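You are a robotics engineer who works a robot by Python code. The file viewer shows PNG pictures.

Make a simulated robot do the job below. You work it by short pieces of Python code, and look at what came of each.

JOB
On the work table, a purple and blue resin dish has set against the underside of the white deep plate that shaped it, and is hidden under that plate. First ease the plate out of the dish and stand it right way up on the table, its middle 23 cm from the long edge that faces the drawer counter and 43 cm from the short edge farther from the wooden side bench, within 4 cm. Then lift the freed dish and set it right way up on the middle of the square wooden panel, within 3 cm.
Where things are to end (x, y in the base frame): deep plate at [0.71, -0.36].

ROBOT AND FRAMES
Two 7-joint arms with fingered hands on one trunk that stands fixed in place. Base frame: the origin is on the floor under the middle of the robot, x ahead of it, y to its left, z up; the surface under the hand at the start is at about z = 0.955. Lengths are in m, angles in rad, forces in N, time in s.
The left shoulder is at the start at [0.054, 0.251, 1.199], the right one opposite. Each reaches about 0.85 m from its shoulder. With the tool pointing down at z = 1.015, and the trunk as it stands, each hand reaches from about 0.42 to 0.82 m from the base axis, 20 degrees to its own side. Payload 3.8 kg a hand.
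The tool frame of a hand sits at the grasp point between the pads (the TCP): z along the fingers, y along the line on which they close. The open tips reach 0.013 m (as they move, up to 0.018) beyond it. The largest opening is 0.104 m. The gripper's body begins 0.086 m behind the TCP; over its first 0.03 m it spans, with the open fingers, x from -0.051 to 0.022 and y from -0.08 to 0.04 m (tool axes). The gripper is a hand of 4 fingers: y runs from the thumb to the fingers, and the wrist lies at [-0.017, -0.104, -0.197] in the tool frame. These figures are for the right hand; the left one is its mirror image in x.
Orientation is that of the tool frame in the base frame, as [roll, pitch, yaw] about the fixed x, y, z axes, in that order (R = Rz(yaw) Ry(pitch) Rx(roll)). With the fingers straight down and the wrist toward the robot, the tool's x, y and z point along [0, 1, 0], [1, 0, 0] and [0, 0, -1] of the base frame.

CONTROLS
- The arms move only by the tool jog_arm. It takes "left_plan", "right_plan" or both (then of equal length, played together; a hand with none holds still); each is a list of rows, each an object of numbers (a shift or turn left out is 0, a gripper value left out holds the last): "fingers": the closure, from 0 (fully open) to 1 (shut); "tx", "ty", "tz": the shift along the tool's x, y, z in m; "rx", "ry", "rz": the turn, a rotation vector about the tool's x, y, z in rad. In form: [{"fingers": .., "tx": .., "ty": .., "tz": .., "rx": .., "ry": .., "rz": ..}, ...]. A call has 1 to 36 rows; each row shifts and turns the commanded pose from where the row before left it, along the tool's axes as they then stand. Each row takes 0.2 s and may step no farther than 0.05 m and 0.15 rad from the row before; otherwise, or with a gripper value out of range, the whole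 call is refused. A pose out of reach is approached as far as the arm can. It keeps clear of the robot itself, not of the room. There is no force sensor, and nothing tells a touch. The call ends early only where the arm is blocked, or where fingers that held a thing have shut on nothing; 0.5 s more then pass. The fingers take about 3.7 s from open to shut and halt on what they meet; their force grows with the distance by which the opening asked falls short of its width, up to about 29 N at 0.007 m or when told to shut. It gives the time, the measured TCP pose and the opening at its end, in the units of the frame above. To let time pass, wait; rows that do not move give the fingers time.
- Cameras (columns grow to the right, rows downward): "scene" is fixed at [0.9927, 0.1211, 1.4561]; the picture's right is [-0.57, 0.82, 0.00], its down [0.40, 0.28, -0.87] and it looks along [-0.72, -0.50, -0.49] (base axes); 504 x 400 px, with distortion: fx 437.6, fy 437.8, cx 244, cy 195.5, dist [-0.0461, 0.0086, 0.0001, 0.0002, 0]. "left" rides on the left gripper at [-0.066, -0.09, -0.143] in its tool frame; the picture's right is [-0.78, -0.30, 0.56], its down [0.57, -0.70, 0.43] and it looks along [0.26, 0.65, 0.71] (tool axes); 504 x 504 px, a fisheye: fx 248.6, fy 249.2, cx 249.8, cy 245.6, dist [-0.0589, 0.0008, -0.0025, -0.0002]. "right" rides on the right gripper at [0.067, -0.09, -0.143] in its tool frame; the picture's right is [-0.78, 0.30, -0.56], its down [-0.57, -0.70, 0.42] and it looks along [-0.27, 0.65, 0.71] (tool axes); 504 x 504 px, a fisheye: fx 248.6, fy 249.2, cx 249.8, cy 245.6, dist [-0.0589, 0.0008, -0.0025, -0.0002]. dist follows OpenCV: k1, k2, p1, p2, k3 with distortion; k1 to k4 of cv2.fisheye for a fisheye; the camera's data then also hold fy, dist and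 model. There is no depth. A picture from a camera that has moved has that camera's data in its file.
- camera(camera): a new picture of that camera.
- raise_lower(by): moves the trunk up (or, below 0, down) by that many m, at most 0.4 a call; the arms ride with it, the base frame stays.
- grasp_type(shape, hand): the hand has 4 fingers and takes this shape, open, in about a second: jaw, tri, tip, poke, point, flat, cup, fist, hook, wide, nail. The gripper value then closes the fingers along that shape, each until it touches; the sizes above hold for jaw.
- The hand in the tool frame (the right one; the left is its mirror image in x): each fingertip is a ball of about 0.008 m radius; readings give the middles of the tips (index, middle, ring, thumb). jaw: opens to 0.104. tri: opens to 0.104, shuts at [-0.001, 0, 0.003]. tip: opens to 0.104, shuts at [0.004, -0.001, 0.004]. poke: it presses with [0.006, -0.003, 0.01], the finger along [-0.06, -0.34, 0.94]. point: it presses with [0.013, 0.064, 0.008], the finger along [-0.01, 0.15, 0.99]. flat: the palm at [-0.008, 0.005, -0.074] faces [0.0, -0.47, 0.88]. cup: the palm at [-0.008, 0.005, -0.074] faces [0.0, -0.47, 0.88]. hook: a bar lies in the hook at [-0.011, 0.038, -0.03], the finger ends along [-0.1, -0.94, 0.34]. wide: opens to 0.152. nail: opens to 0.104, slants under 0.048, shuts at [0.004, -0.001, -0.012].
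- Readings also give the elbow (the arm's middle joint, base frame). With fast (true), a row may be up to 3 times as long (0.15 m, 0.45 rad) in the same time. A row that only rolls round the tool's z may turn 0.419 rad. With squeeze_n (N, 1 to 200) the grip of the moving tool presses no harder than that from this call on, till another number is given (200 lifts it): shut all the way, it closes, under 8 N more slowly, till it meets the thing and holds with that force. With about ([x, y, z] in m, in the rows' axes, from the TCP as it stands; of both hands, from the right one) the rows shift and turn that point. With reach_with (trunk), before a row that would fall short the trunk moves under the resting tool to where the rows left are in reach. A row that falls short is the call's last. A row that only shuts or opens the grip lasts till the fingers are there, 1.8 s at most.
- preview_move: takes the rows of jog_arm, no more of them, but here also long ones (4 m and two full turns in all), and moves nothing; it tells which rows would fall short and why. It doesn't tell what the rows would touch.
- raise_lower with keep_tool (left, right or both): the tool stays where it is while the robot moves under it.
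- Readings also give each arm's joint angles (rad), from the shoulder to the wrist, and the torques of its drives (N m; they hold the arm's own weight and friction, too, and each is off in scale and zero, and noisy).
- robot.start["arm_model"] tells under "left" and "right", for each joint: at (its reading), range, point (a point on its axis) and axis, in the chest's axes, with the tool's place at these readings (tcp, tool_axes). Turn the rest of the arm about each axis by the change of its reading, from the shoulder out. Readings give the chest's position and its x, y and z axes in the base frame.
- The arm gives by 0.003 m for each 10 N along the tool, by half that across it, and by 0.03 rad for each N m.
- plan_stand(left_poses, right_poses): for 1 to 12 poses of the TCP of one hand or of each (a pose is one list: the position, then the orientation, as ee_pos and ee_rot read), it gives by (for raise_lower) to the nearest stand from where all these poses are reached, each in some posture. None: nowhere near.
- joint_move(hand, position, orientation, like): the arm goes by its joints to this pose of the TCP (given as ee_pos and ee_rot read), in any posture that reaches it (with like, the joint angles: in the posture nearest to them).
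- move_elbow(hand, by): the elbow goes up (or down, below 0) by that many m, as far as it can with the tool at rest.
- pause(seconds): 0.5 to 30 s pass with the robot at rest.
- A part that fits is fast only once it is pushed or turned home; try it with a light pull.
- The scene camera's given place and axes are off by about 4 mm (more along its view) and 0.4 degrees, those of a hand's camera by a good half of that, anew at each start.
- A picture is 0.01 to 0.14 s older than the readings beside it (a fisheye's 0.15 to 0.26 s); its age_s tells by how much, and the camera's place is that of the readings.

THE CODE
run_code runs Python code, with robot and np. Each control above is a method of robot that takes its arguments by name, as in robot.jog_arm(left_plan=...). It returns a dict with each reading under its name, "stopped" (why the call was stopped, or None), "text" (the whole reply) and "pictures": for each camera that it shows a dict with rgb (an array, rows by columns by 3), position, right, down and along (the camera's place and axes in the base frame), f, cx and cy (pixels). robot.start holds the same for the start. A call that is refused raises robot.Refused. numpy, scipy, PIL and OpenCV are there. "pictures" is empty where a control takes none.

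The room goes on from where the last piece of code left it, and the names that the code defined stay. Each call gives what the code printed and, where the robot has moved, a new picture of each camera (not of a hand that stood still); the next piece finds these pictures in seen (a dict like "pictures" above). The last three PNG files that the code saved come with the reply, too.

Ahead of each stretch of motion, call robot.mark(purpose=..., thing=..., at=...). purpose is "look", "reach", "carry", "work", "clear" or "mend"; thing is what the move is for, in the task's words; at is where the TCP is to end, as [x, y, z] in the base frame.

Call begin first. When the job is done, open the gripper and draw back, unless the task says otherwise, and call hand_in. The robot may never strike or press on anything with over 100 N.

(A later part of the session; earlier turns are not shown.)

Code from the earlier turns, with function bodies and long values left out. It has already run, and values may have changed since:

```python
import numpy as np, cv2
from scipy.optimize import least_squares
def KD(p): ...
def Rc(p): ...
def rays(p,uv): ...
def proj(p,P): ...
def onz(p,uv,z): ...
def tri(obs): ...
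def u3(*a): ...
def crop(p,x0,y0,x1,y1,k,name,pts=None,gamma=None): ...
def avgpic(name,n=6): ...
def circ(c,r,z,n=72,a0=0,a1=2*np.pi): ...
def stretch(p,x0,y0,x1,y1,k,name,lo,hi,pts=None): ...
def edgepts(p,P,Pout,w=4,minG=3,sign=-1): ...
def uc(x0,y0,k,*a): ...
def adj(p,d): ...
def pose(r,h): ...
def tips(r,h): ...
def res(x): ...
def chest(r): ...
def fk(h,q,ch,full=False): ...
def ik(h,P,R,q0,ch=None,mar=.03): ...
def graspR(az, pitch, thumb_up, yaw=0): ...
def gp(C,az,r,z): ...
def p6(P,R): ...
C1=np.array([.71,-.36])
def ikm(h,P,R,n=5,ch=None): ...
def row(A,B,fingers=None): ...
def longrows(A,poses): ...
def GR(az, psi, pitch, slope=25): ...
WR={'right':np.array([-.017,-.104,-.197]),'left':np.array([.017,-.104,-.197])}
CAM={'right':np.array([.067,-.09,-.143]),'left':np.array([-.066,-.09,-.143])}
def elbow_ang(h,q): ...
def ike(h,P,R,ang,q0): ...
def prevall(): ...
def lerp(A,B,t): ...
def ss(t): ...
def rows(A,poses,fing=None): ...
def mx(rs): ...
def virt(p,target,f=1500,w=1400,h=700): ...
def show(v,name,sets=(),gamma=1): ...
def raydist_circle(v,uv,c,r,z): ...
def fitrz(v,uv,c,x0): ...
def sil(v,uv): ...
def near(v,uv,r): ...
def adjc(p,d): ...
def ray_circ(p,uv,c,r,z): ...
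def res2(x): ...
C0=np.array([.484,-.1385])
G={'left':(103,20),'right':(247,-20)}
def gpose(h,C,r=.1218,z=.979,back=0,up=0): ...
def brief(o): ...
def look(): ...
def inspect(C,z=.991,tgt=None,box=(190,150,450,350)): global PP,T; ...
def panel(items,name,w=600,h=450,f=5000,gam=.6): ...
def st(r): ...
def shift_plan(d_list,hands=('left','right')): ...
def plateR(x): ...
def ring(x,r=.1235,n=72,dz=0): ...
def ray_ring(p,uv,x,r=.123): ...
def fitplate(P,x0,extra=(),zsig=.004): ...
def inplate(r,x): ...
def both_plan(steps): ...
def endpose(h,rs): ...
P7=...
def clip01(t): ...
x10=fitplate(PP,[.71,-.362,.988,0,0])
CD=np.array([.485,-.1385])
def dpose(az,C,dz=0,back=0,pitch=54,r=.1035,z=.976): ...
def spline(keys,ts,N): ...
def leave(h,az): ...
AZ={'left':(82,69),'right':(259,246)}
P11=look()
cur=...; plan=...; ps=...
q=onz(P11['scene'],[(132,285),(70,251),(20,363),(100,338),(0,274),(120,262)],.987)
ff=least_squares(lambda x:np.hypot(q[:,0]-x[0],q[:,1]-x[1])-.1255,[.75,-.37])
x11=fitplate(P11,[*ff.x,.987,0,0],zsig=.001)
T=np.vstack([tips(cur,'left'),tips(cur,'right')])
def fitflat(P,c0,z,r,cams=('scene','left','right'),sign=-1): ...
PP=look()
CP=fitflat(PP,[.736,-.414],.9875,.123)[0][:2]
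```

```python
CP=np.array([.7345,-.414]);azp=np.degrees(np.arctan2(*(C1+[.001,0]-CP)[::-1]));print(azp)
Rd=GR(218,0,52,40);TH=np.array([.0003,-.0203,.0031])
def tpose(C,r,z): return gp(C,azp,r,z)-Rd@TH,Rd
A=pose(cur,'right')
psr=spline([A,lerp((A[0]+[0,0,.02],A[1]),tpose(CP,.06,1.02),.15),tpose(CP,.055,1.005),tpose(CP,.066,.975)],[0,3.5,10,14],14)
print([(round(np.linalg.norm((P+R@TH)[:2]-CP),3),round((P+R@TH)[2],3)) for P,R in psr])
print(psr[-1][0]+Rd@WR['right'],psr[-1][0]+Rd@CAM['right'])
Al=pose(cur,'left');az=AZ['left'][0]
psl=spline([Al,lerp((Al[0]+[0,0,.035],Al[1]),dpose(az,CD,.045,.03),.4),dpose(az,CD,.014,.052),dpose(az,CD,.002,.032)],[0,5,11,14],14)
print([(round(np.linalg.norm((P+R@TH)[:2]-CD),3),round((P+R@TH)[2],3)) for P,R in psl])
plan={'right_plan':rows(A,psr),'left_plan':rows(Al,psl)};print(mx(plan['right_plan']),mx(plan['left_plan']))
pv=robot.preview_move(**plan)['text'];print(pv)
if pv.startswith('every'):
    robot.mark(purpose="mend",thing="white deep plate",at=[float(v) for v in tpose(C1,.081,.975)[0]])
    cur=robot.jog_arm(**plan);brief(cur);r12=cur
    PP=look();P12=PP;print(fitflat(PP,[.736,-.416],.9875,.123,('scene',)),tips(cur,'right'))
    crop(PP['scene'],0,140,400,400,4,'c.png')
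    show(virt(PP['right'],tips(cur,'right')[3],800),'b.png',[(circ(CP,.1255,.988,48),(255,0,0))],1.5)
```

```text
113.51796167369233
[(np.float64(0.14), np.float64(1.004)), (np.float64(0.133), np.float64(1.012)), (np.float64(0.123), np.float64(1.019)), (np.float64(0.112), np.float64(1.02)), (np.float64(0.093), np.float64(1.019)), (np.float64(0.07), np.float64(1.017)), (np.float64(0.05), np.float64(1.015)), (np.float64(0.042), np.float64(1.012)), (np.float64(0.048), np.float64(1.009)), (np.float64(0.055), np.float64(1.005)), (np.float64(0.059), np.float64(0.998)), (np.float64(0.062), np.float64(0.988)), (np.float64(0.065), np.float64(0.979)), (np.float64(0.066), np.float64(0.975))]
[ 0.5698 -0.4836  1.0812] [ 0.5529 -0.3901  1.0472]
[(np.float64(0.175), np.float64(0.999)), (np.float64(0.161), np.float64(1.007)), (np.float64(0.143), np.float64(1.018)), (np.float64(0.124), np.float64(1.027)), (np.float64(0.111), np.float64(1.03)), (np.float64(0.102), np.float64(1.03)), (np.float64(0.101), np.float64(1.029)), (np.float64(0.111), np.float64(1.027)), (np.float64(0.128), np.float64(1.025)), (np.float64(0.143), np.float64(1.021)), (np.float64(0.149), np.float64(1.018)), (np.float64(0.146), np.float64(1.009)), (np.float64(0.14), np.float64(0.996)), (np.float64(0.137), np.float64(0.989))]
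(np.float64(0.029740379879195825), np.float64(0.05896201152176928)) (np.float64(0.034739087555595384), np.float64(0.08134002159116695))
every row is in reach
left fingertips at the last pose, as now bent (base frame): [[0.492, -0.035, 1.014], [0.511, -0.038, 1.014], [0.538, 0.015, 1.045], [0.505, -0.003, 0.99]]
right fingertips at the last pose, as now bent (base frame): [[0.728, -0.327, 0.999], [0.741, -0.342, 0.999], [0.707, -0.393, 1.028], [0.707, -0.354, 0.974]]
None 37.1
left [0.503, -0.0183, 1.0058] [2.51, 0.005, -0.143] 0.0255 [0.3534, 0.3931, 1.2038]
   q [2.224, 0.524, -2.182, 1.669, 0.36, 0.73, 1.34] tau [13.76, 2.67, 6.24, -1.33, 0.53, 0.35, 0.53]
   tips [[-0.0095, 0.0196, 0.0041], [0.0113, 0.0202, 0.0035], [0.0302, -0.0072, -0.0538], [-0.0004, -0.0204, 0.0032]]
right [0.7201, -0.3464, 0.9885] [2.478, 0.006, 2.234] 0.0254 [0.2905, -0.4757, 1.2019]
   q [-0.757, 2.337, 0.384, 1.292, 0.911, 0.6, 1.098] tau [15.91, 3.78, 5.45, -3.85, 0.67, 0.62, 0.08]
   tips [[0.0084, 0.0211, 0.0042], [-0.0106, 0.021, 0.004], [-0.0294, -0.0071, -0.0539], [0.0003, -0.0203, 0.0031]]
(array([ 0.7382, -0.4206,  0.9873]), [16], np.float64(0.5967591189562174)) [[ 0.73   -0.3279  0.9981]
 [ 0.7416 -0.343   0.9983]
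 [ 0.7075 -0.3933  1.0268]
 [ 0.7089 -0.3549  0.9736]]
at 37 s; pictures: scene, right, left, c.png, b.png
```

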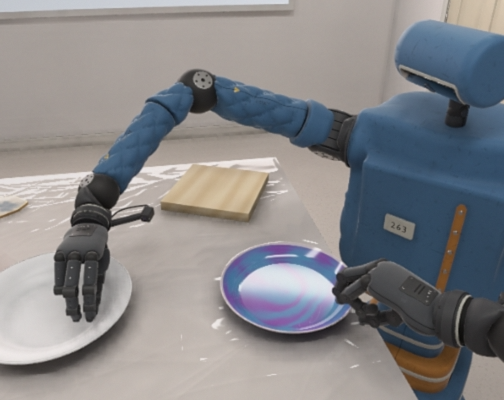

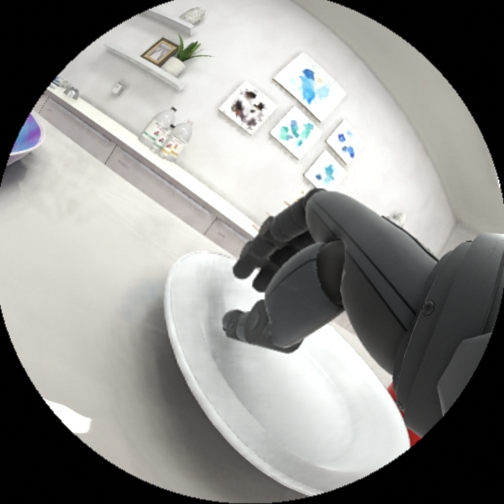

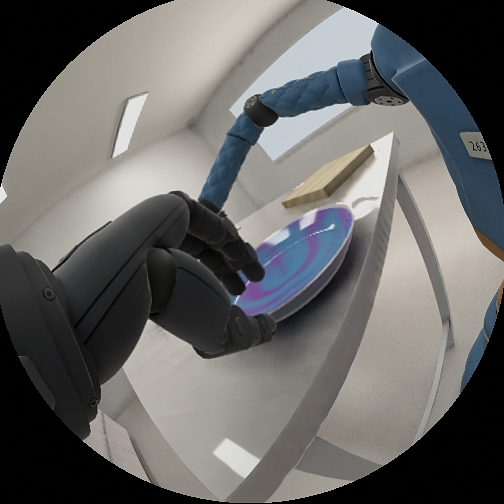

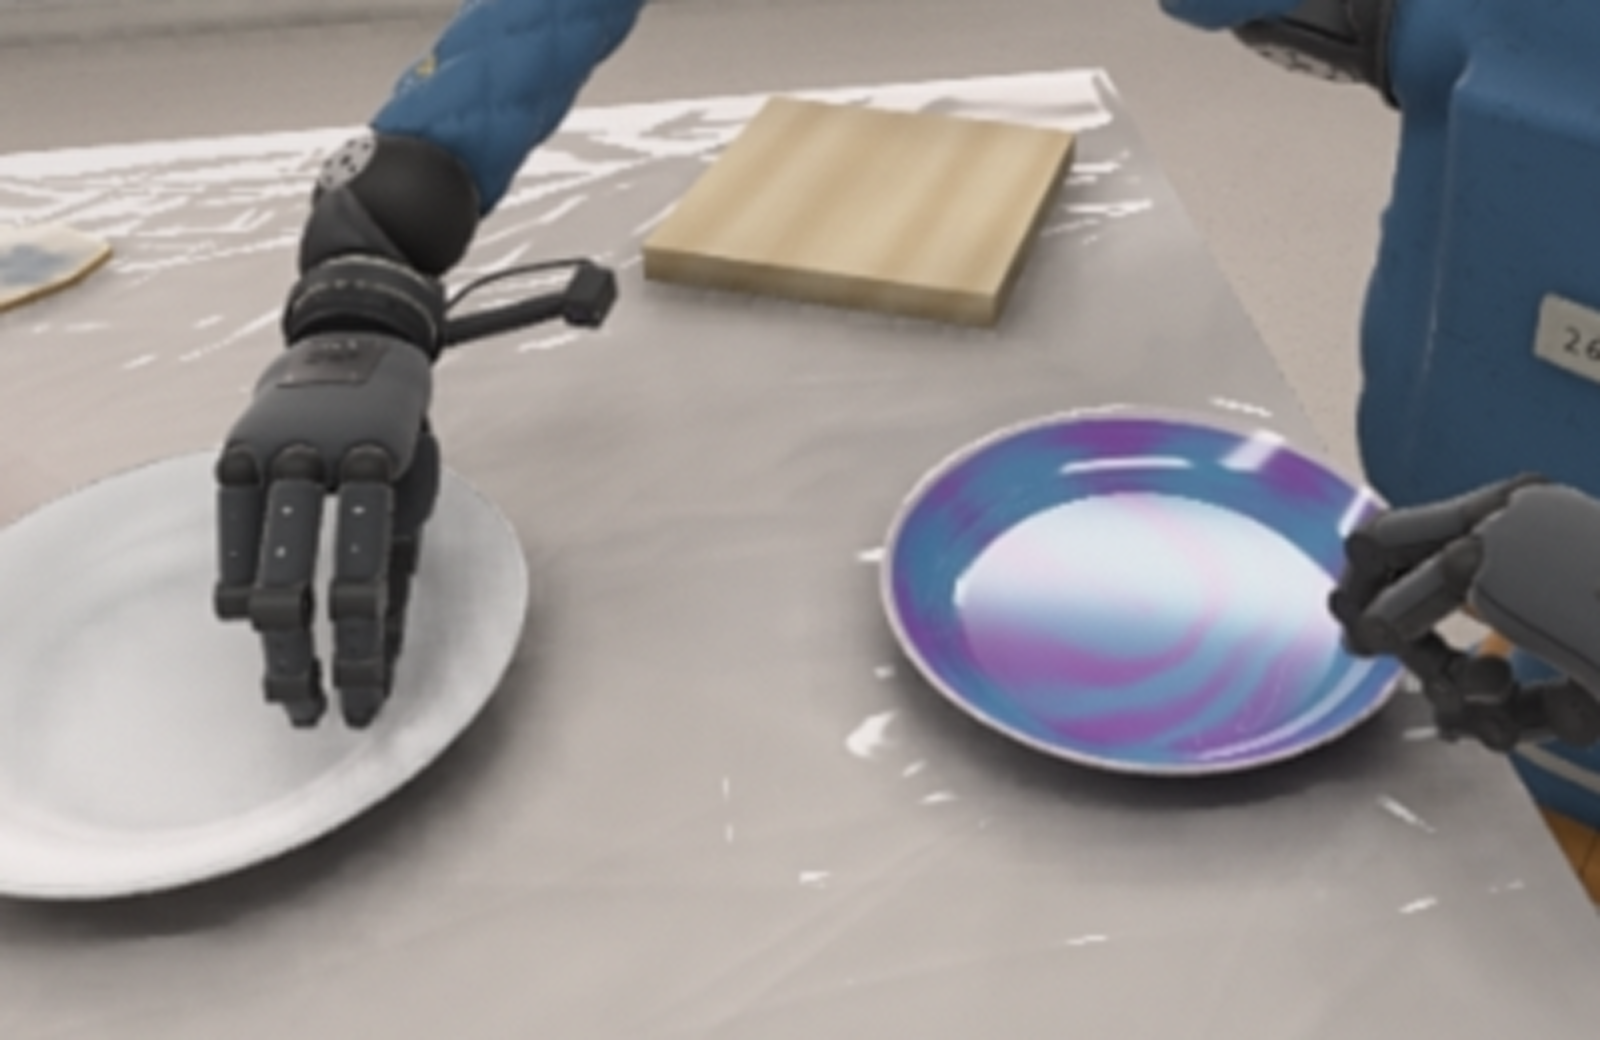

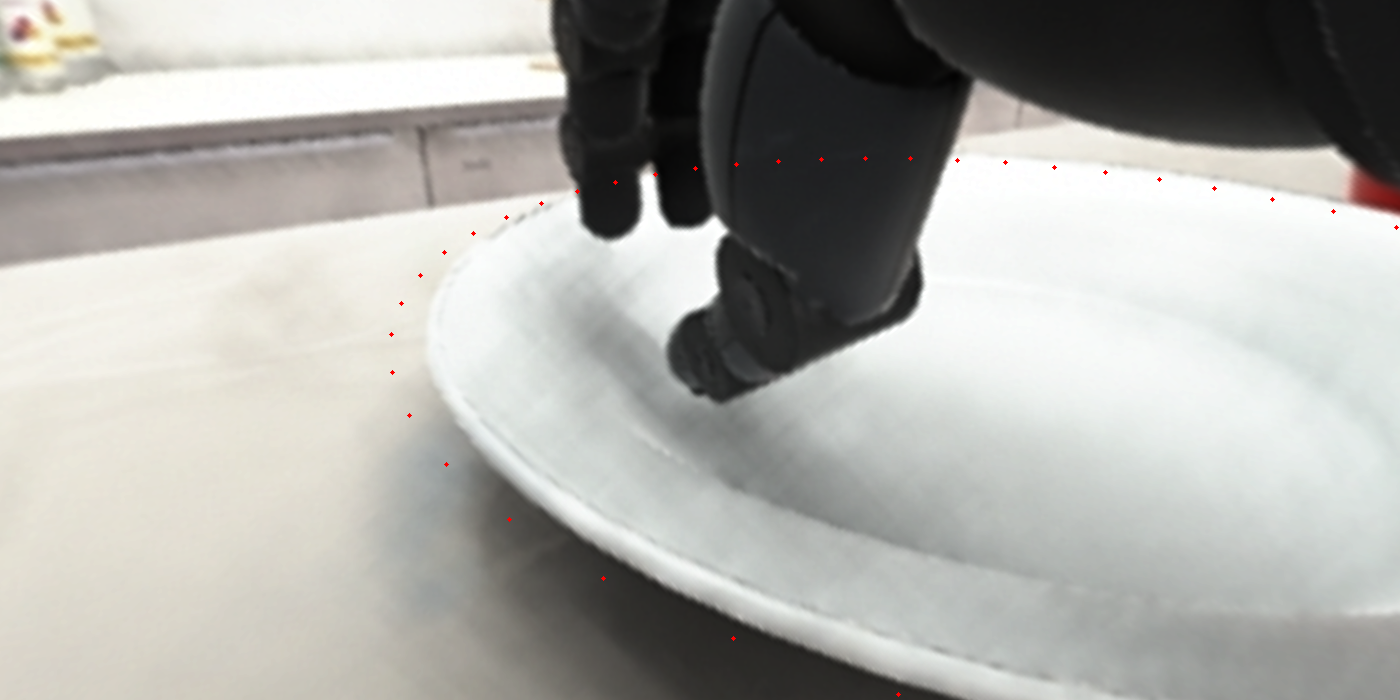

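```python
A=pose(cur,'right');B=(tpose(C1,.081,.9742)[0],A[1])
cur=robot.jog_arm(right_plan=rows(A,[lerp(A,B,ss((i+1)/10)) for i in range(10)]));brief(cur);r13=cur
PP=look();P13=PP;x13=fitplate(PP,[*C1,.9875,0,0],zsig=.001);print(x13,tips(cur,'right'))
crop(PP['scene'],0,140,400,400,4,'c.png',proj(PP['scene'],circ(C1,.1255,.9875,48)))
show(virt(PP['right'],tips(cur,'right')[3],800),'b.png',[(circ(C1,.1255,.988,48),(255,0,0))],1.5)
show(virt(PP['left'],[*CD,.975],1500),'a.png',[(circ(CD,.11,.9815,48),(255,0,0)),(circ(CD,.088,.955,48),(0,0,255))],.8)
```

```text
None 39.4
left [0.5029, -0.0182, 1.0059] [2.51, 0.005, -0.143] 0.0255 [0.3577, 0.3931, 1.2025]
   q [2.222, 0.524, -2.182, 1.667, 0.36, 0.73, 1.34] tau [13.25, 1.93, 6.07, -1.6, 0.51, 0.37, 0.53]
   tips [[-0.0095, 0.0196, 0.0041], [0.0113, 0.0202, 0.0035], [0.0302, -0.0072, -0.0538], [-0.0004, -0.0204, 0.0032]]
right [0.6868, -0.2783, 0.9905] [2.479, 0.009, 2.233] 0.0235 [0.2715, -0.4952, 1.2023]
   q [-0.707, 2.241, 0.538, 1.607, 1.012, 0.309, 0.883] tau [14.02, 4.11, 5.99, -1.64, 0.39, 0.69, 0.1]
   tips [[0.0084, 0.0211, 0.0042], [-0.0106, 0.021, 0.004], [-0.0294, -0.0071, -0.0539], [0.0003, -0.0203, 0.0031]]
[ 0.7137 -0.3558  0.9898  0.007  -0.0009] [[ 0.6967 -0.2598  1.0001]
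 [ 0.7083 -0.2749  1.0004]
 [ 0.6741 -0.325   1.0289]
 [ 0.6756 -0.2868  0.9756]]
at 39 s; pictures: scene, right, c.png, b.png, a.png
```

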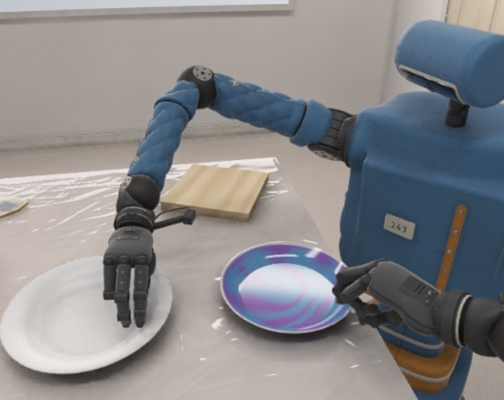

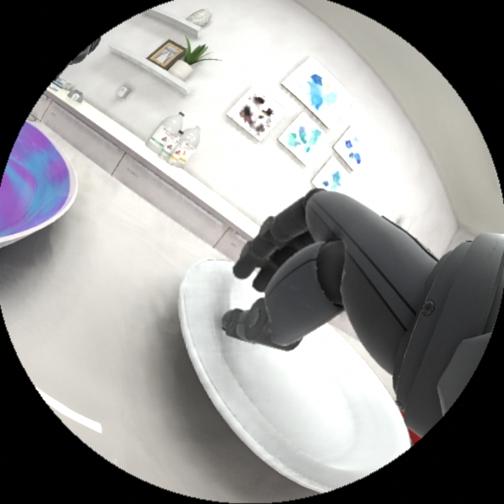

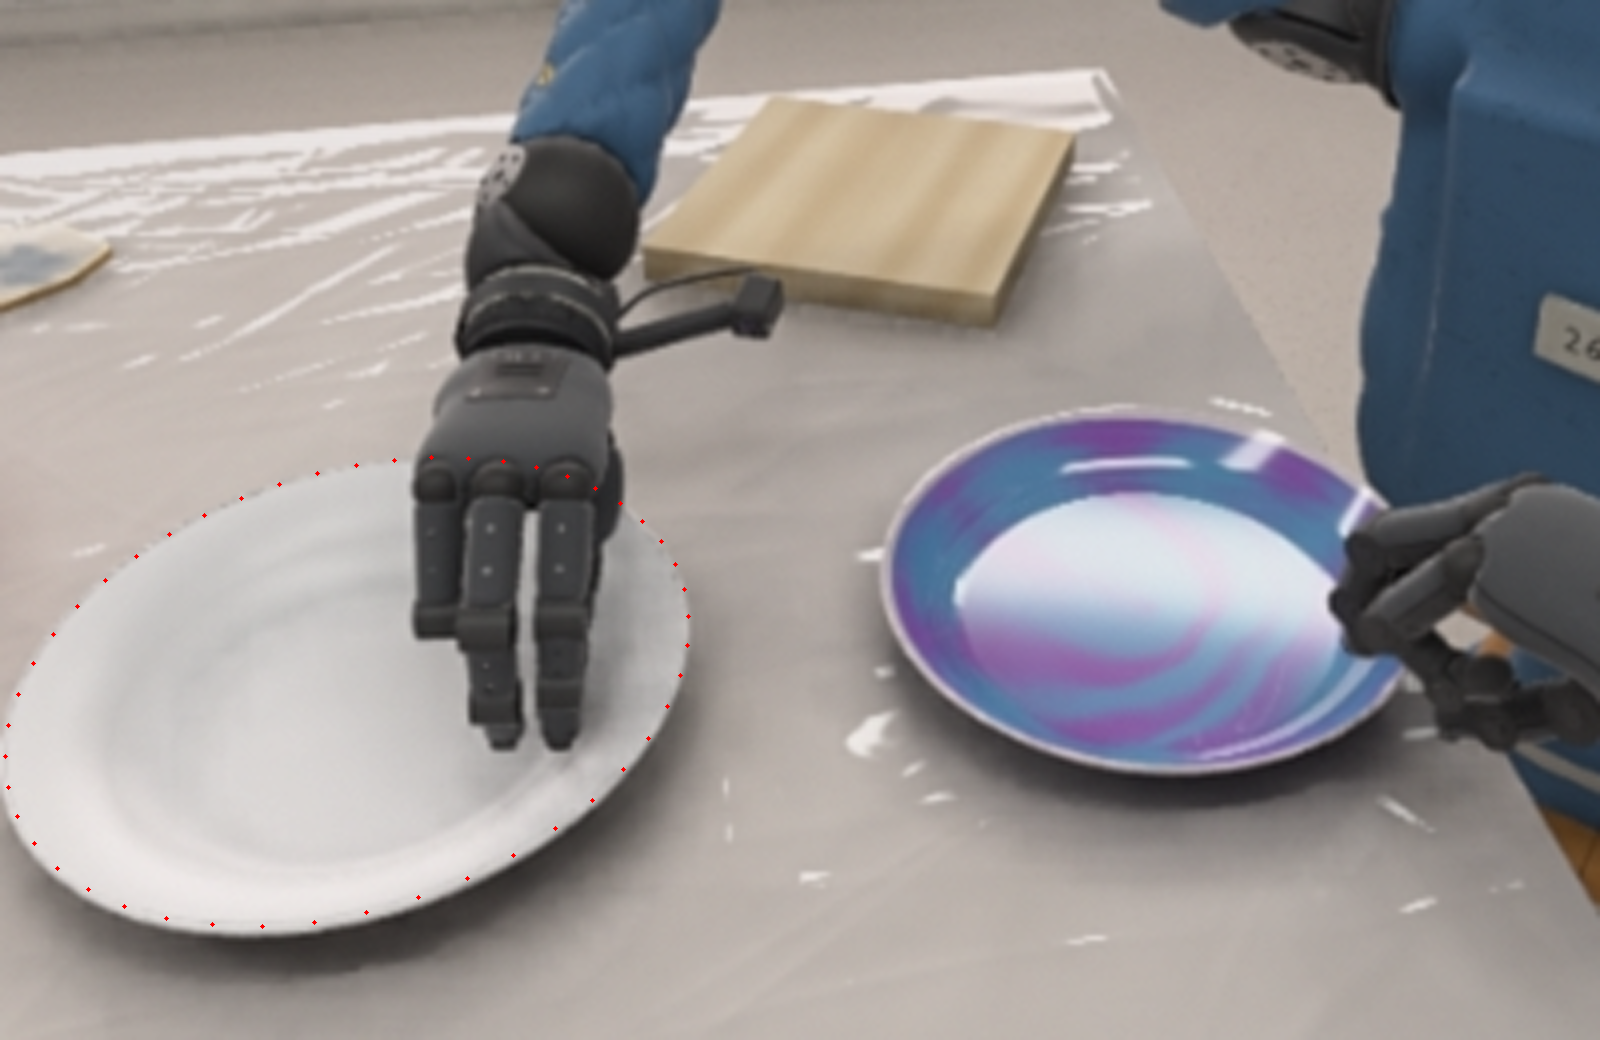

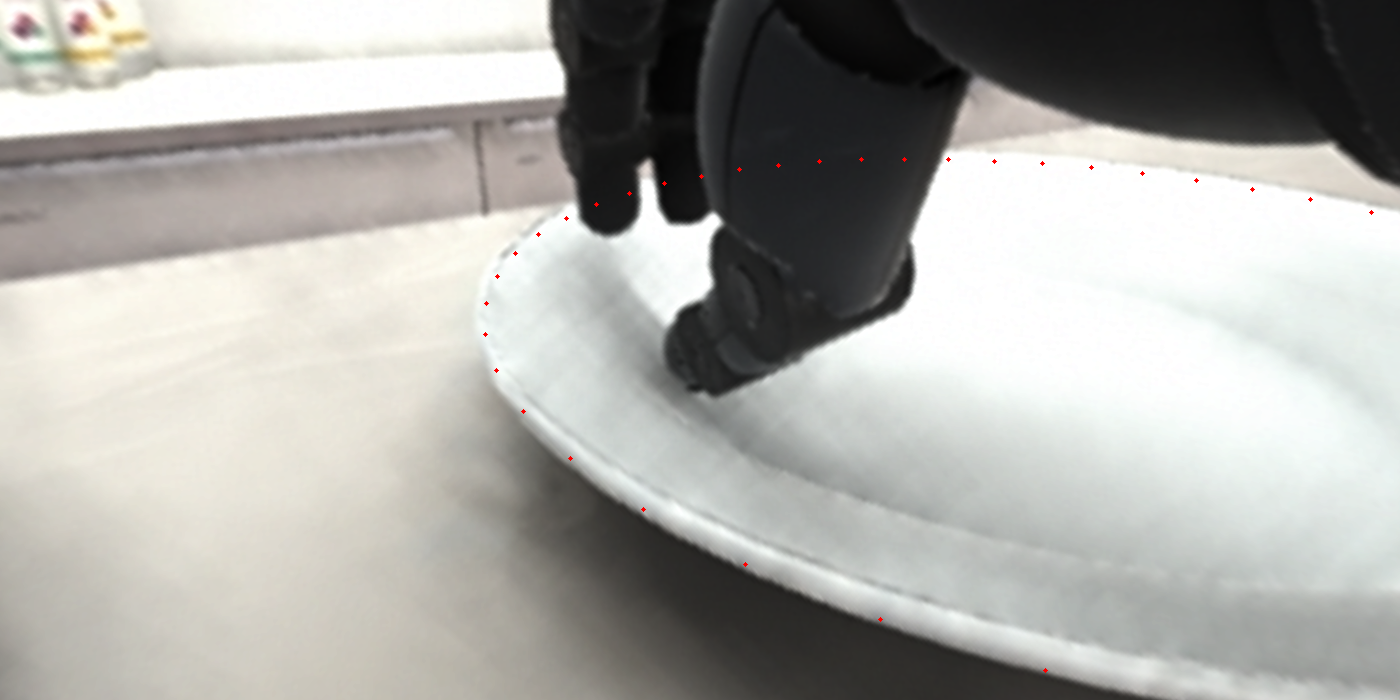

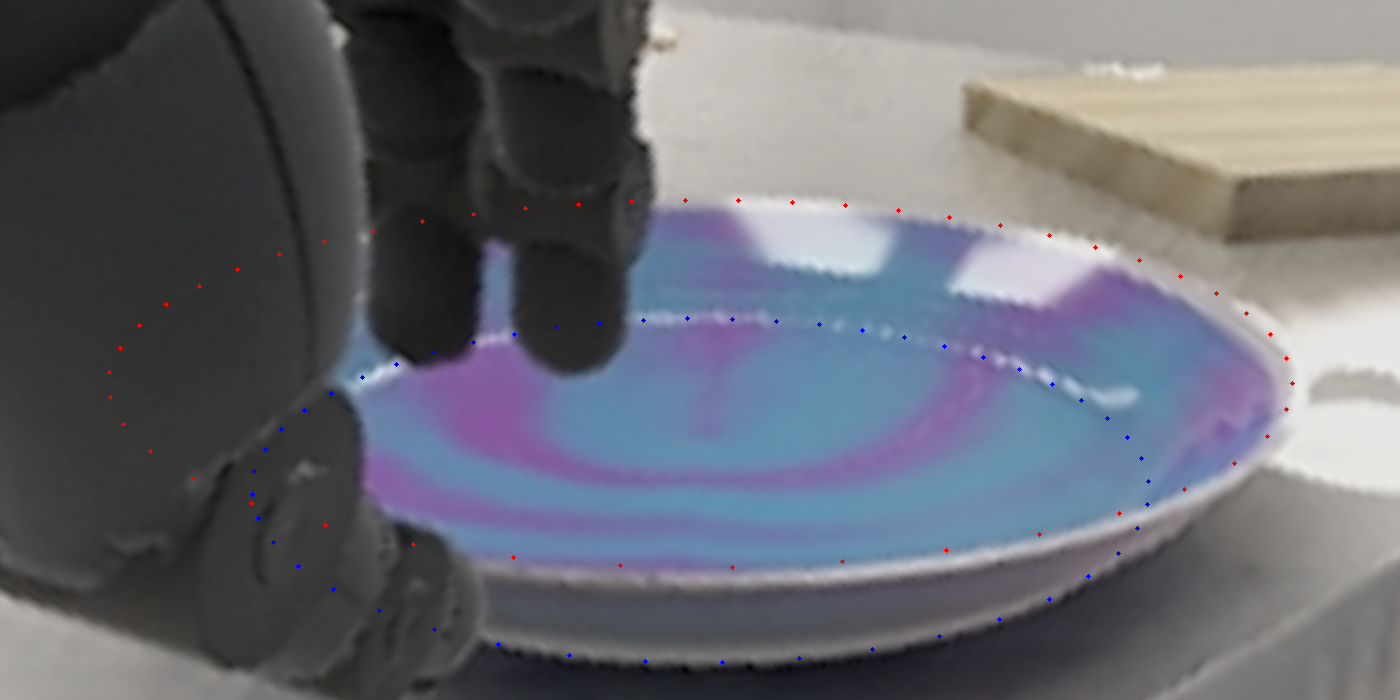

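```python
A=pose(cur,'right');az=AZ['right'][0]
K1=(A[0]+gp([0,0],azp,-.004,.036),A[1])
ps=spline([A,K1,lerp((K1[0]+[0,0,.015],A[1]),dpose(az,CD,.035,.04),.5),dpose(az,CD,.014,.052),dpose(az,CD,.002,.032)],[0,3,7.5,12,15],15)
print([(round(np.linalg.norm((P+R@TH)[:2]-C1),3),round(np.linalg.norm((P+R@TH)[:2]-CD),3),round((P+R@TH)[2],3)) for P,R in ps])
plan={'right_plan':rows(A,ps)};print(mx(plan['right_plan']))
pv=robot.preview_move(**plan)['text'];print(pv)
def inspectD(C,z=.9815,box=(190,150,450,350)):
    global PP,T
    PP=look();T=np.vstack([tips(cur,'left'),tips(cur,'right')]);print(np.c_[np.linalg.norm(T[:,:2]-C,axis=1),T[:,2]].T)
    for h,n in(('left','a.png'),('right','b.png')): show(virt(PP[h],[C[0]-.01,C[1],z-.005],1200),n,[(circ(C,.11,z,48),(255,0,0)),(T,(0,255,0))],.75)
    crop(PP['scene'],*box,5,'c.png',proj(PP['scene'],circ(C,.11,z,48)))
if pv.startswith('every'):
    robot.mark(purpose="reach",thing="resin dish",at=[float(v) for v in dpose(259,CD)[0]])
    cur=robot.jog_arm(**plan);brief(cur);r14=cur
    inspectD(CD);P14=PP;print(fitplate(PP,[*C1,.9875,0,0],zsig=.001))
```

```text
[(np.float64(0.08), np.float64(0.242), np.float64(0.984)), (np.float64(0.078), np.float64(0.244), np.float64(1.0)), (np.float64(0.077), np.float64(0.245), np.float64(1.012)), (np.float64(0.082), np.float64(0.237), np.float64(1.017)), (np.float64(0.098), np.float64(0.218), np.float64(1.022)), (np.float64(0.123), np.float64(0.195), np.float64(1.025)), (np.float64(0.15), np.float64(0.175), np.float64(1.027)), (np.float64(0.174), np.float64(0.161), np.float64(1.028)), (np.float64(0.203), np.float64(0.151), np.float64(1.026)), (np.float64(0.232), np.float64(0.147), np.float64(1.024)), (np.float64(0.255), np.float64(0.148), np.float64(1.021)), (np.float64(0.265), np.float64(0.149),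 np.float64(1.018)), (np.float64(0.265), np.float64(0.145), np.float64(1.009)), (np.float64(0.266), np.float64(0.14), np.float64(0.996)), (np.float64(0.266), np.float64(0.137), np.float64(0.989))]
(np.float64(0.03296367216340223), np.float64(0.10232946704069387))
every row is in reach
right fingertips at the last pose, as now bent (base frame): [[0.458, -0.236, 1.012], [0.477, -0.24, 1.012], [0.485, -0.299, 1.043], [0.46, -0.271, 0.988]]
None 42.7
left [0.5029, -0.0183, 1.0058] [2.515, 0.004, -0.143] 0.0255 [0.3577, 0.3931, 1.2025]
   q [2.22, 0.522, -2.182, 1.665, 0.36, 0.73, 1.34] tau [13.59, 2.65, 6.17, -1.27, 0.53, 0.35, 0.51]
   tips [[-0.0095, 0.0196, 0.0041], [0.0113, 0.0202, 0.0035], [0.0302, -0.0072, -0.0538], [-0.0004, -0.0204, 0.0032]]
right [0.4642, -0.2562, 1.0033] [2.508, -0.002, 2.949] 0.0235 [0.1836, -0.5142, 1.2483]
   q [-0.195, 2.185, -0.005, 1.918, 0.476, 0.981, 1.08] tau [9.87, 7.21, 5.6, -1.52, 1.03, 0.49, 0.07]
   tips [[0.0084, 0.0211, 0.0042], [-0.0114, 0.0197, 0.0036], [-0.0294, -0.0071, -0.0539], [0.0003, -0.0203, 0.0031]]
[[0.1036 0.1038 0.1619 0.1362 0.1002 0.1024 0.1603 0.134 ]
 [1.014  1.0148 1.045  0.9912 1.0124 1.012  1.0425 0.9888]]
[ 0.7133 -0.3564  0.9894  0.0057  0.002 ]
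at 43 s; pictures: scene, right, a.png, b.png, c.png
```

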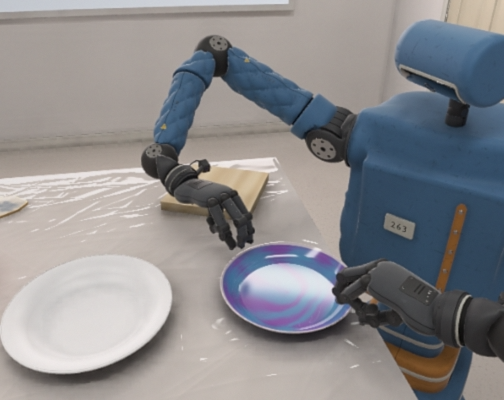

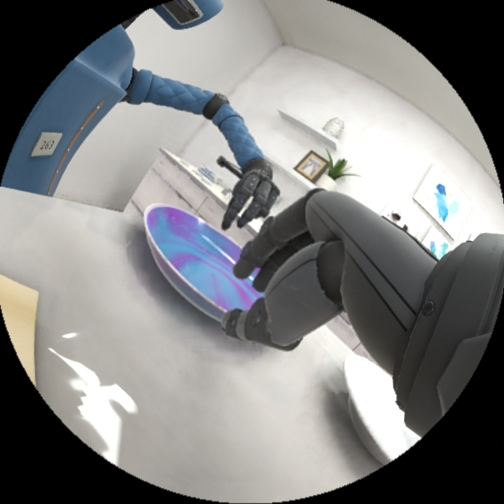

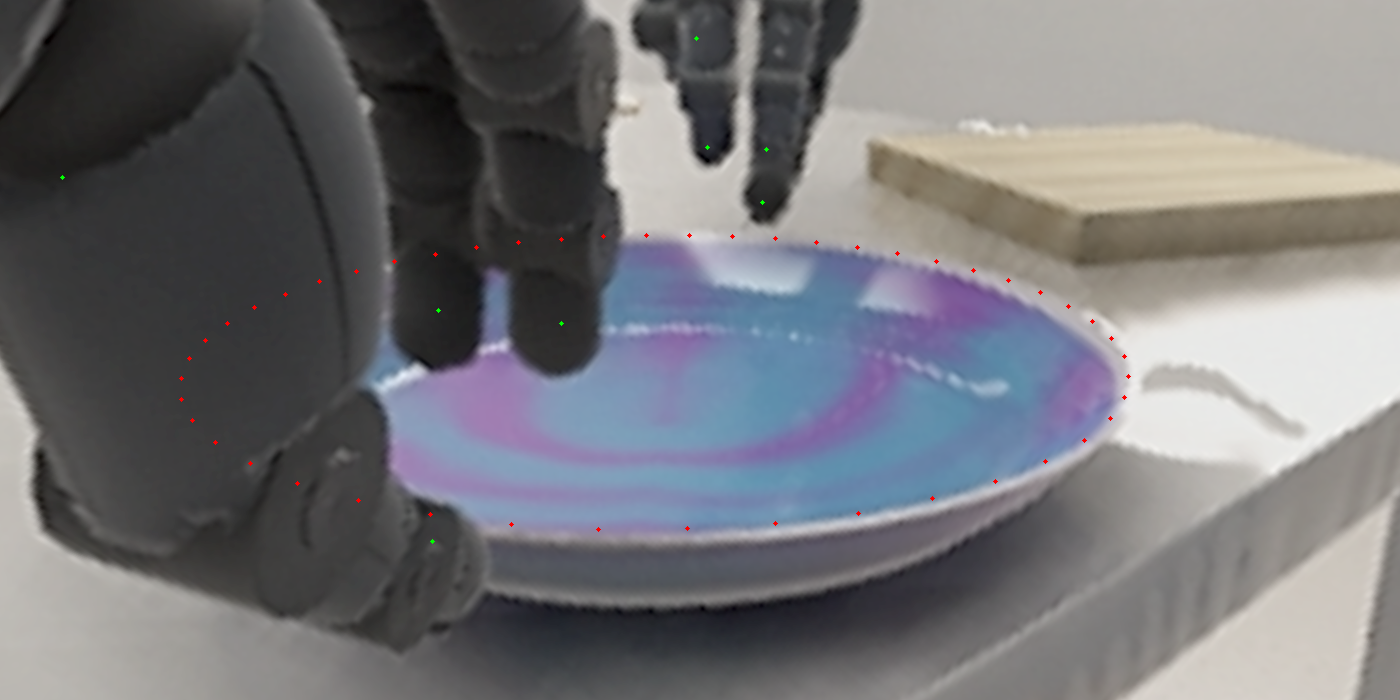

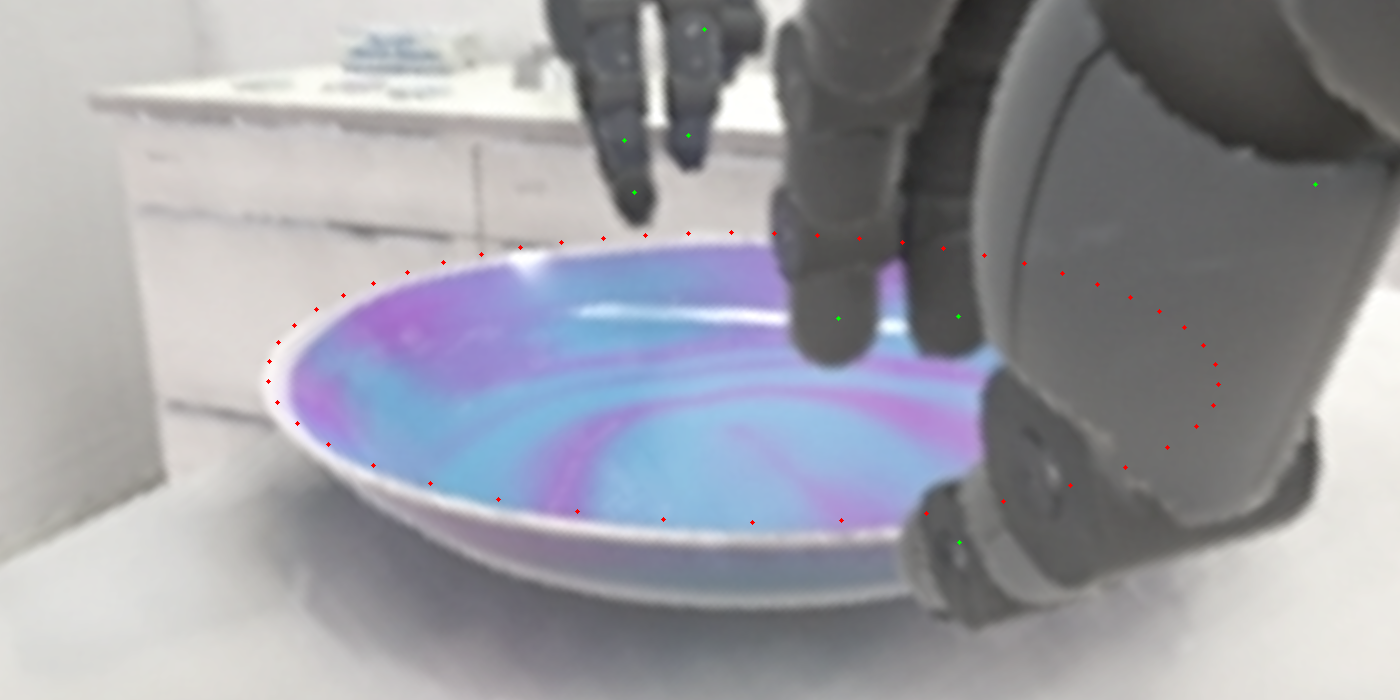

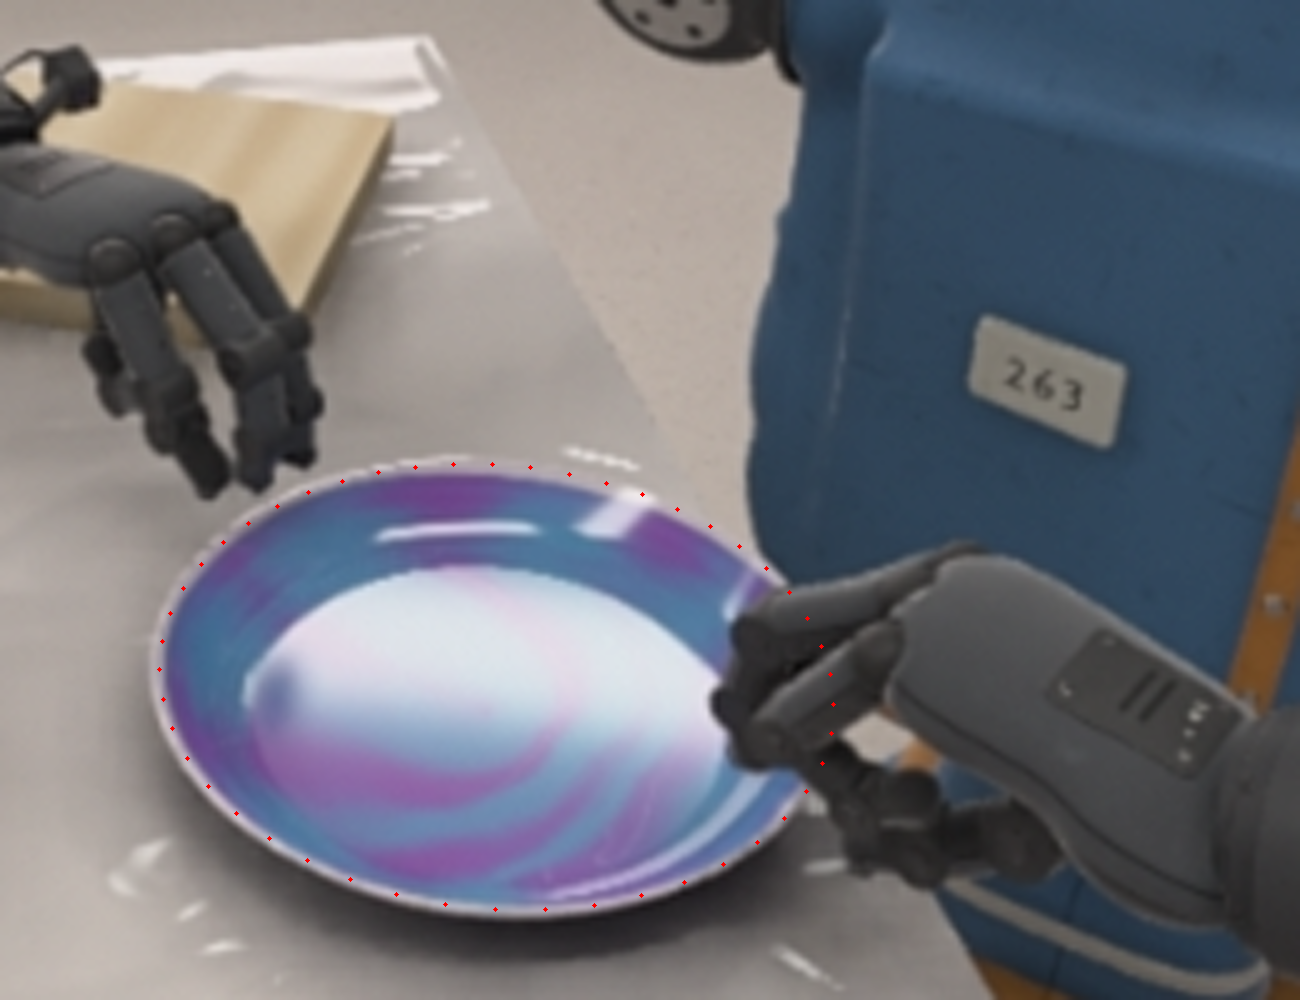

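```python
def satpic(p):
    q=dict(p);a=p['rgb'].astype(float);sv=np.clip((a[...,2]-np.minimum(a[...,0],a[...,1]))*3,0,255);q['rgb']=np.repeat(sv[...,None],3,2);return q
def dishedges(p,c,r,z,w=3):
    A=circ(c,r,z,90);a=proj(p,A);tn=proj(p,circ(c,r,z,90,.01,2*np.pi+.01))-a;n=np.c_[tn[:,1],-tn[:,0]];n/=np.linalg.norm(n,axis=1)[:,None]
    n*=np.sign(((a-proj(p,[*c,z]))*n).sum(1))[:,None]
    e=edgepts(satpic(p),A,p['position']+rays(p,a+n),w=w,minG=20);gg=cv2.erode(p['rgb'].max(2),np.ones((5,5)));H,W_=gg.shape
    return e[[2<u<W_-2 and 2<v<H-2 and gg[int(v),int(u)]>85 for u,v in e]] if len(e) else e
def fitdish(P,c,z,r=.107,cams=('scene','left','right'),zs=.01,rs=.01):
    x=np.array([*c,z,r])
    for w in(4,2.5):
        EE=[dishedges(P[k],x[:2],x[3],x[2],w) for k in cams]
        o=least_squares(lambda x:np.r_[np.concatenate([ray_circ(P[k],e,x[:2],x[3],x[2])/.001 for k,e in zip(cams,EE) if len(e)]),(x[2]-z)/zs,(x[3]-r)/rs],x,loss='soft_l1',x_scale=.001);x=o.x
    return x,[len(e) for e in EE],np.std(o.fun)
print(fitdish(P14,CD,.981))
for k in P14: print(k,fitdish(P14,CD,.981,cams=(k,),zs=.0003))
q=onz(P14['scene'],uc(190,150,5,(150,670),(200,795),(350,890),(520,918),(700,882),(800,812),(185,570),(270,503)),.981)
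print(least_squares(lambda x:np.hypot(q[:,0]-x[0],q[:,1]-x[1])-x[2],[*C0,.11]).x)
vl=virt(P7['left'],[.46,-.138,.995],1100);vr=virt(P7['right'],[.46,-.138,.995],1100)
print(sil(vl,[(122,435),(160,480),(205,525),(1072,430),(1030,478),(985,520)]),sil(vr,[(322,425),(370,475),(415,520),(1247,432),(1200,482),(1155,525)]))
```

```text
(array([ 0.4848, -0.1401,  0.9788,  0.1072]), [72, 51, 51], np.float64(0.7483722772666952))
scene (array([ 0.4867, -0.1388,  0.981 ,  0.107 ]), [73], np.float64(0.5971682399947562))
left (array([ 0.4859, -0.1335,  0.981 ,  0.1066]), [48], np.float64(0.7270174999542214))
right (array([ 0.4812, -0.1477,  0.981 ,  0.1029]), [51], np.float64(0.6320506235783255))
[ 0.4855 -0.1393  0.1128]
[[0.1131 0.9792]
 [0.1062 0.9688]
 [0.0975 0.9577]
 [0.1099 0.9781]
 [0.1009 0.9663]
 [0.0909 0.9552]] [[0.1099 0.9797]
 [0.0997 0.9668]
 [0.0897 0.9547]
 [0.1104 0.9803]
 [0.1016 0.968 ]
 [0.0927 0.9567]]
at 43 s; pictures: none, as the robot has not moved
```

```python
CD=np.array([.485,-.1395])
def dpose(az,C,dz=0,back=0,pitch=54,r=.1058,z=.976):
    R=GR(az,0,pitch,48);return gp(C,az,r,z+dz)-R[:,2]*back,R
plan={};N=7
for h in G:
    A=pose(cur,h);B=dpose(AZ[h][0],CD,0,.0025)
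    plan[h+'_plan']=rows(A,[lerp(A,B,ss((i+1)/N)) for i in range(N)],[.8,.845]+[.845]*(N-2))
cur=robot.jog_arm(**plan,squeeze_n=10);brief(cur);r15=cur
inspectD(CD,.98);P15=PP;print(fitdish(PP,CD,.98))
```

```text
None 44.5
left [0.4999, -0.0331, 0.978] [2.505, -0.001, -0.134] 0.0163 [0.3674, 0.3823, 1.1839]
   q [2.143, 0.501, -2.155, 1.676, 0.363, 0.663, 1.283] tau [13.46, 2.26, 6.29, -0.83, 0.45, 0.39, 0.51]
   tips [[-0.0077, 0.0163, 0.004], [0.0112, 0.0152, 0.004], [0.0302, -0.0072, -0.0538], [-0.0005, -0.017, 0.0027]]
right [0.4626, -0.2436, 0.9774] [2.511, 0.001, 2.952] 0.0163 [0.1938, -0.5189, 1.2404]
   q [-0.274, 2.169, 0.038, 1.946, 0.482, 0.918, 1.021] tau [10.4, 7.03, 5.16, -1.77, 0.83, 0.61, 0.12]
   tips [[0.0075, 0.0159, 0.0046], [-0.0108, 0.0162, 0.0045], [-0.0294, -0.0071, -0.0539], [-0.0003, -0.016, 0.0032]]
[[0.0922 0.0936 0.1484 0.1195 0.0914 0.0911 0.1465 0.1175]
 [0.9845 0.9838 1.017  0.9657 0.9831 0.9833 1.0168 0.9654]]
(array([ 0.4865, -0.137 ,  0.9809,  0.1075]), [59, 41, 40], np.float64(1.1771141024805154))
at 44 s; pictures: scene, right, left, a.png, b.png, c.png
```

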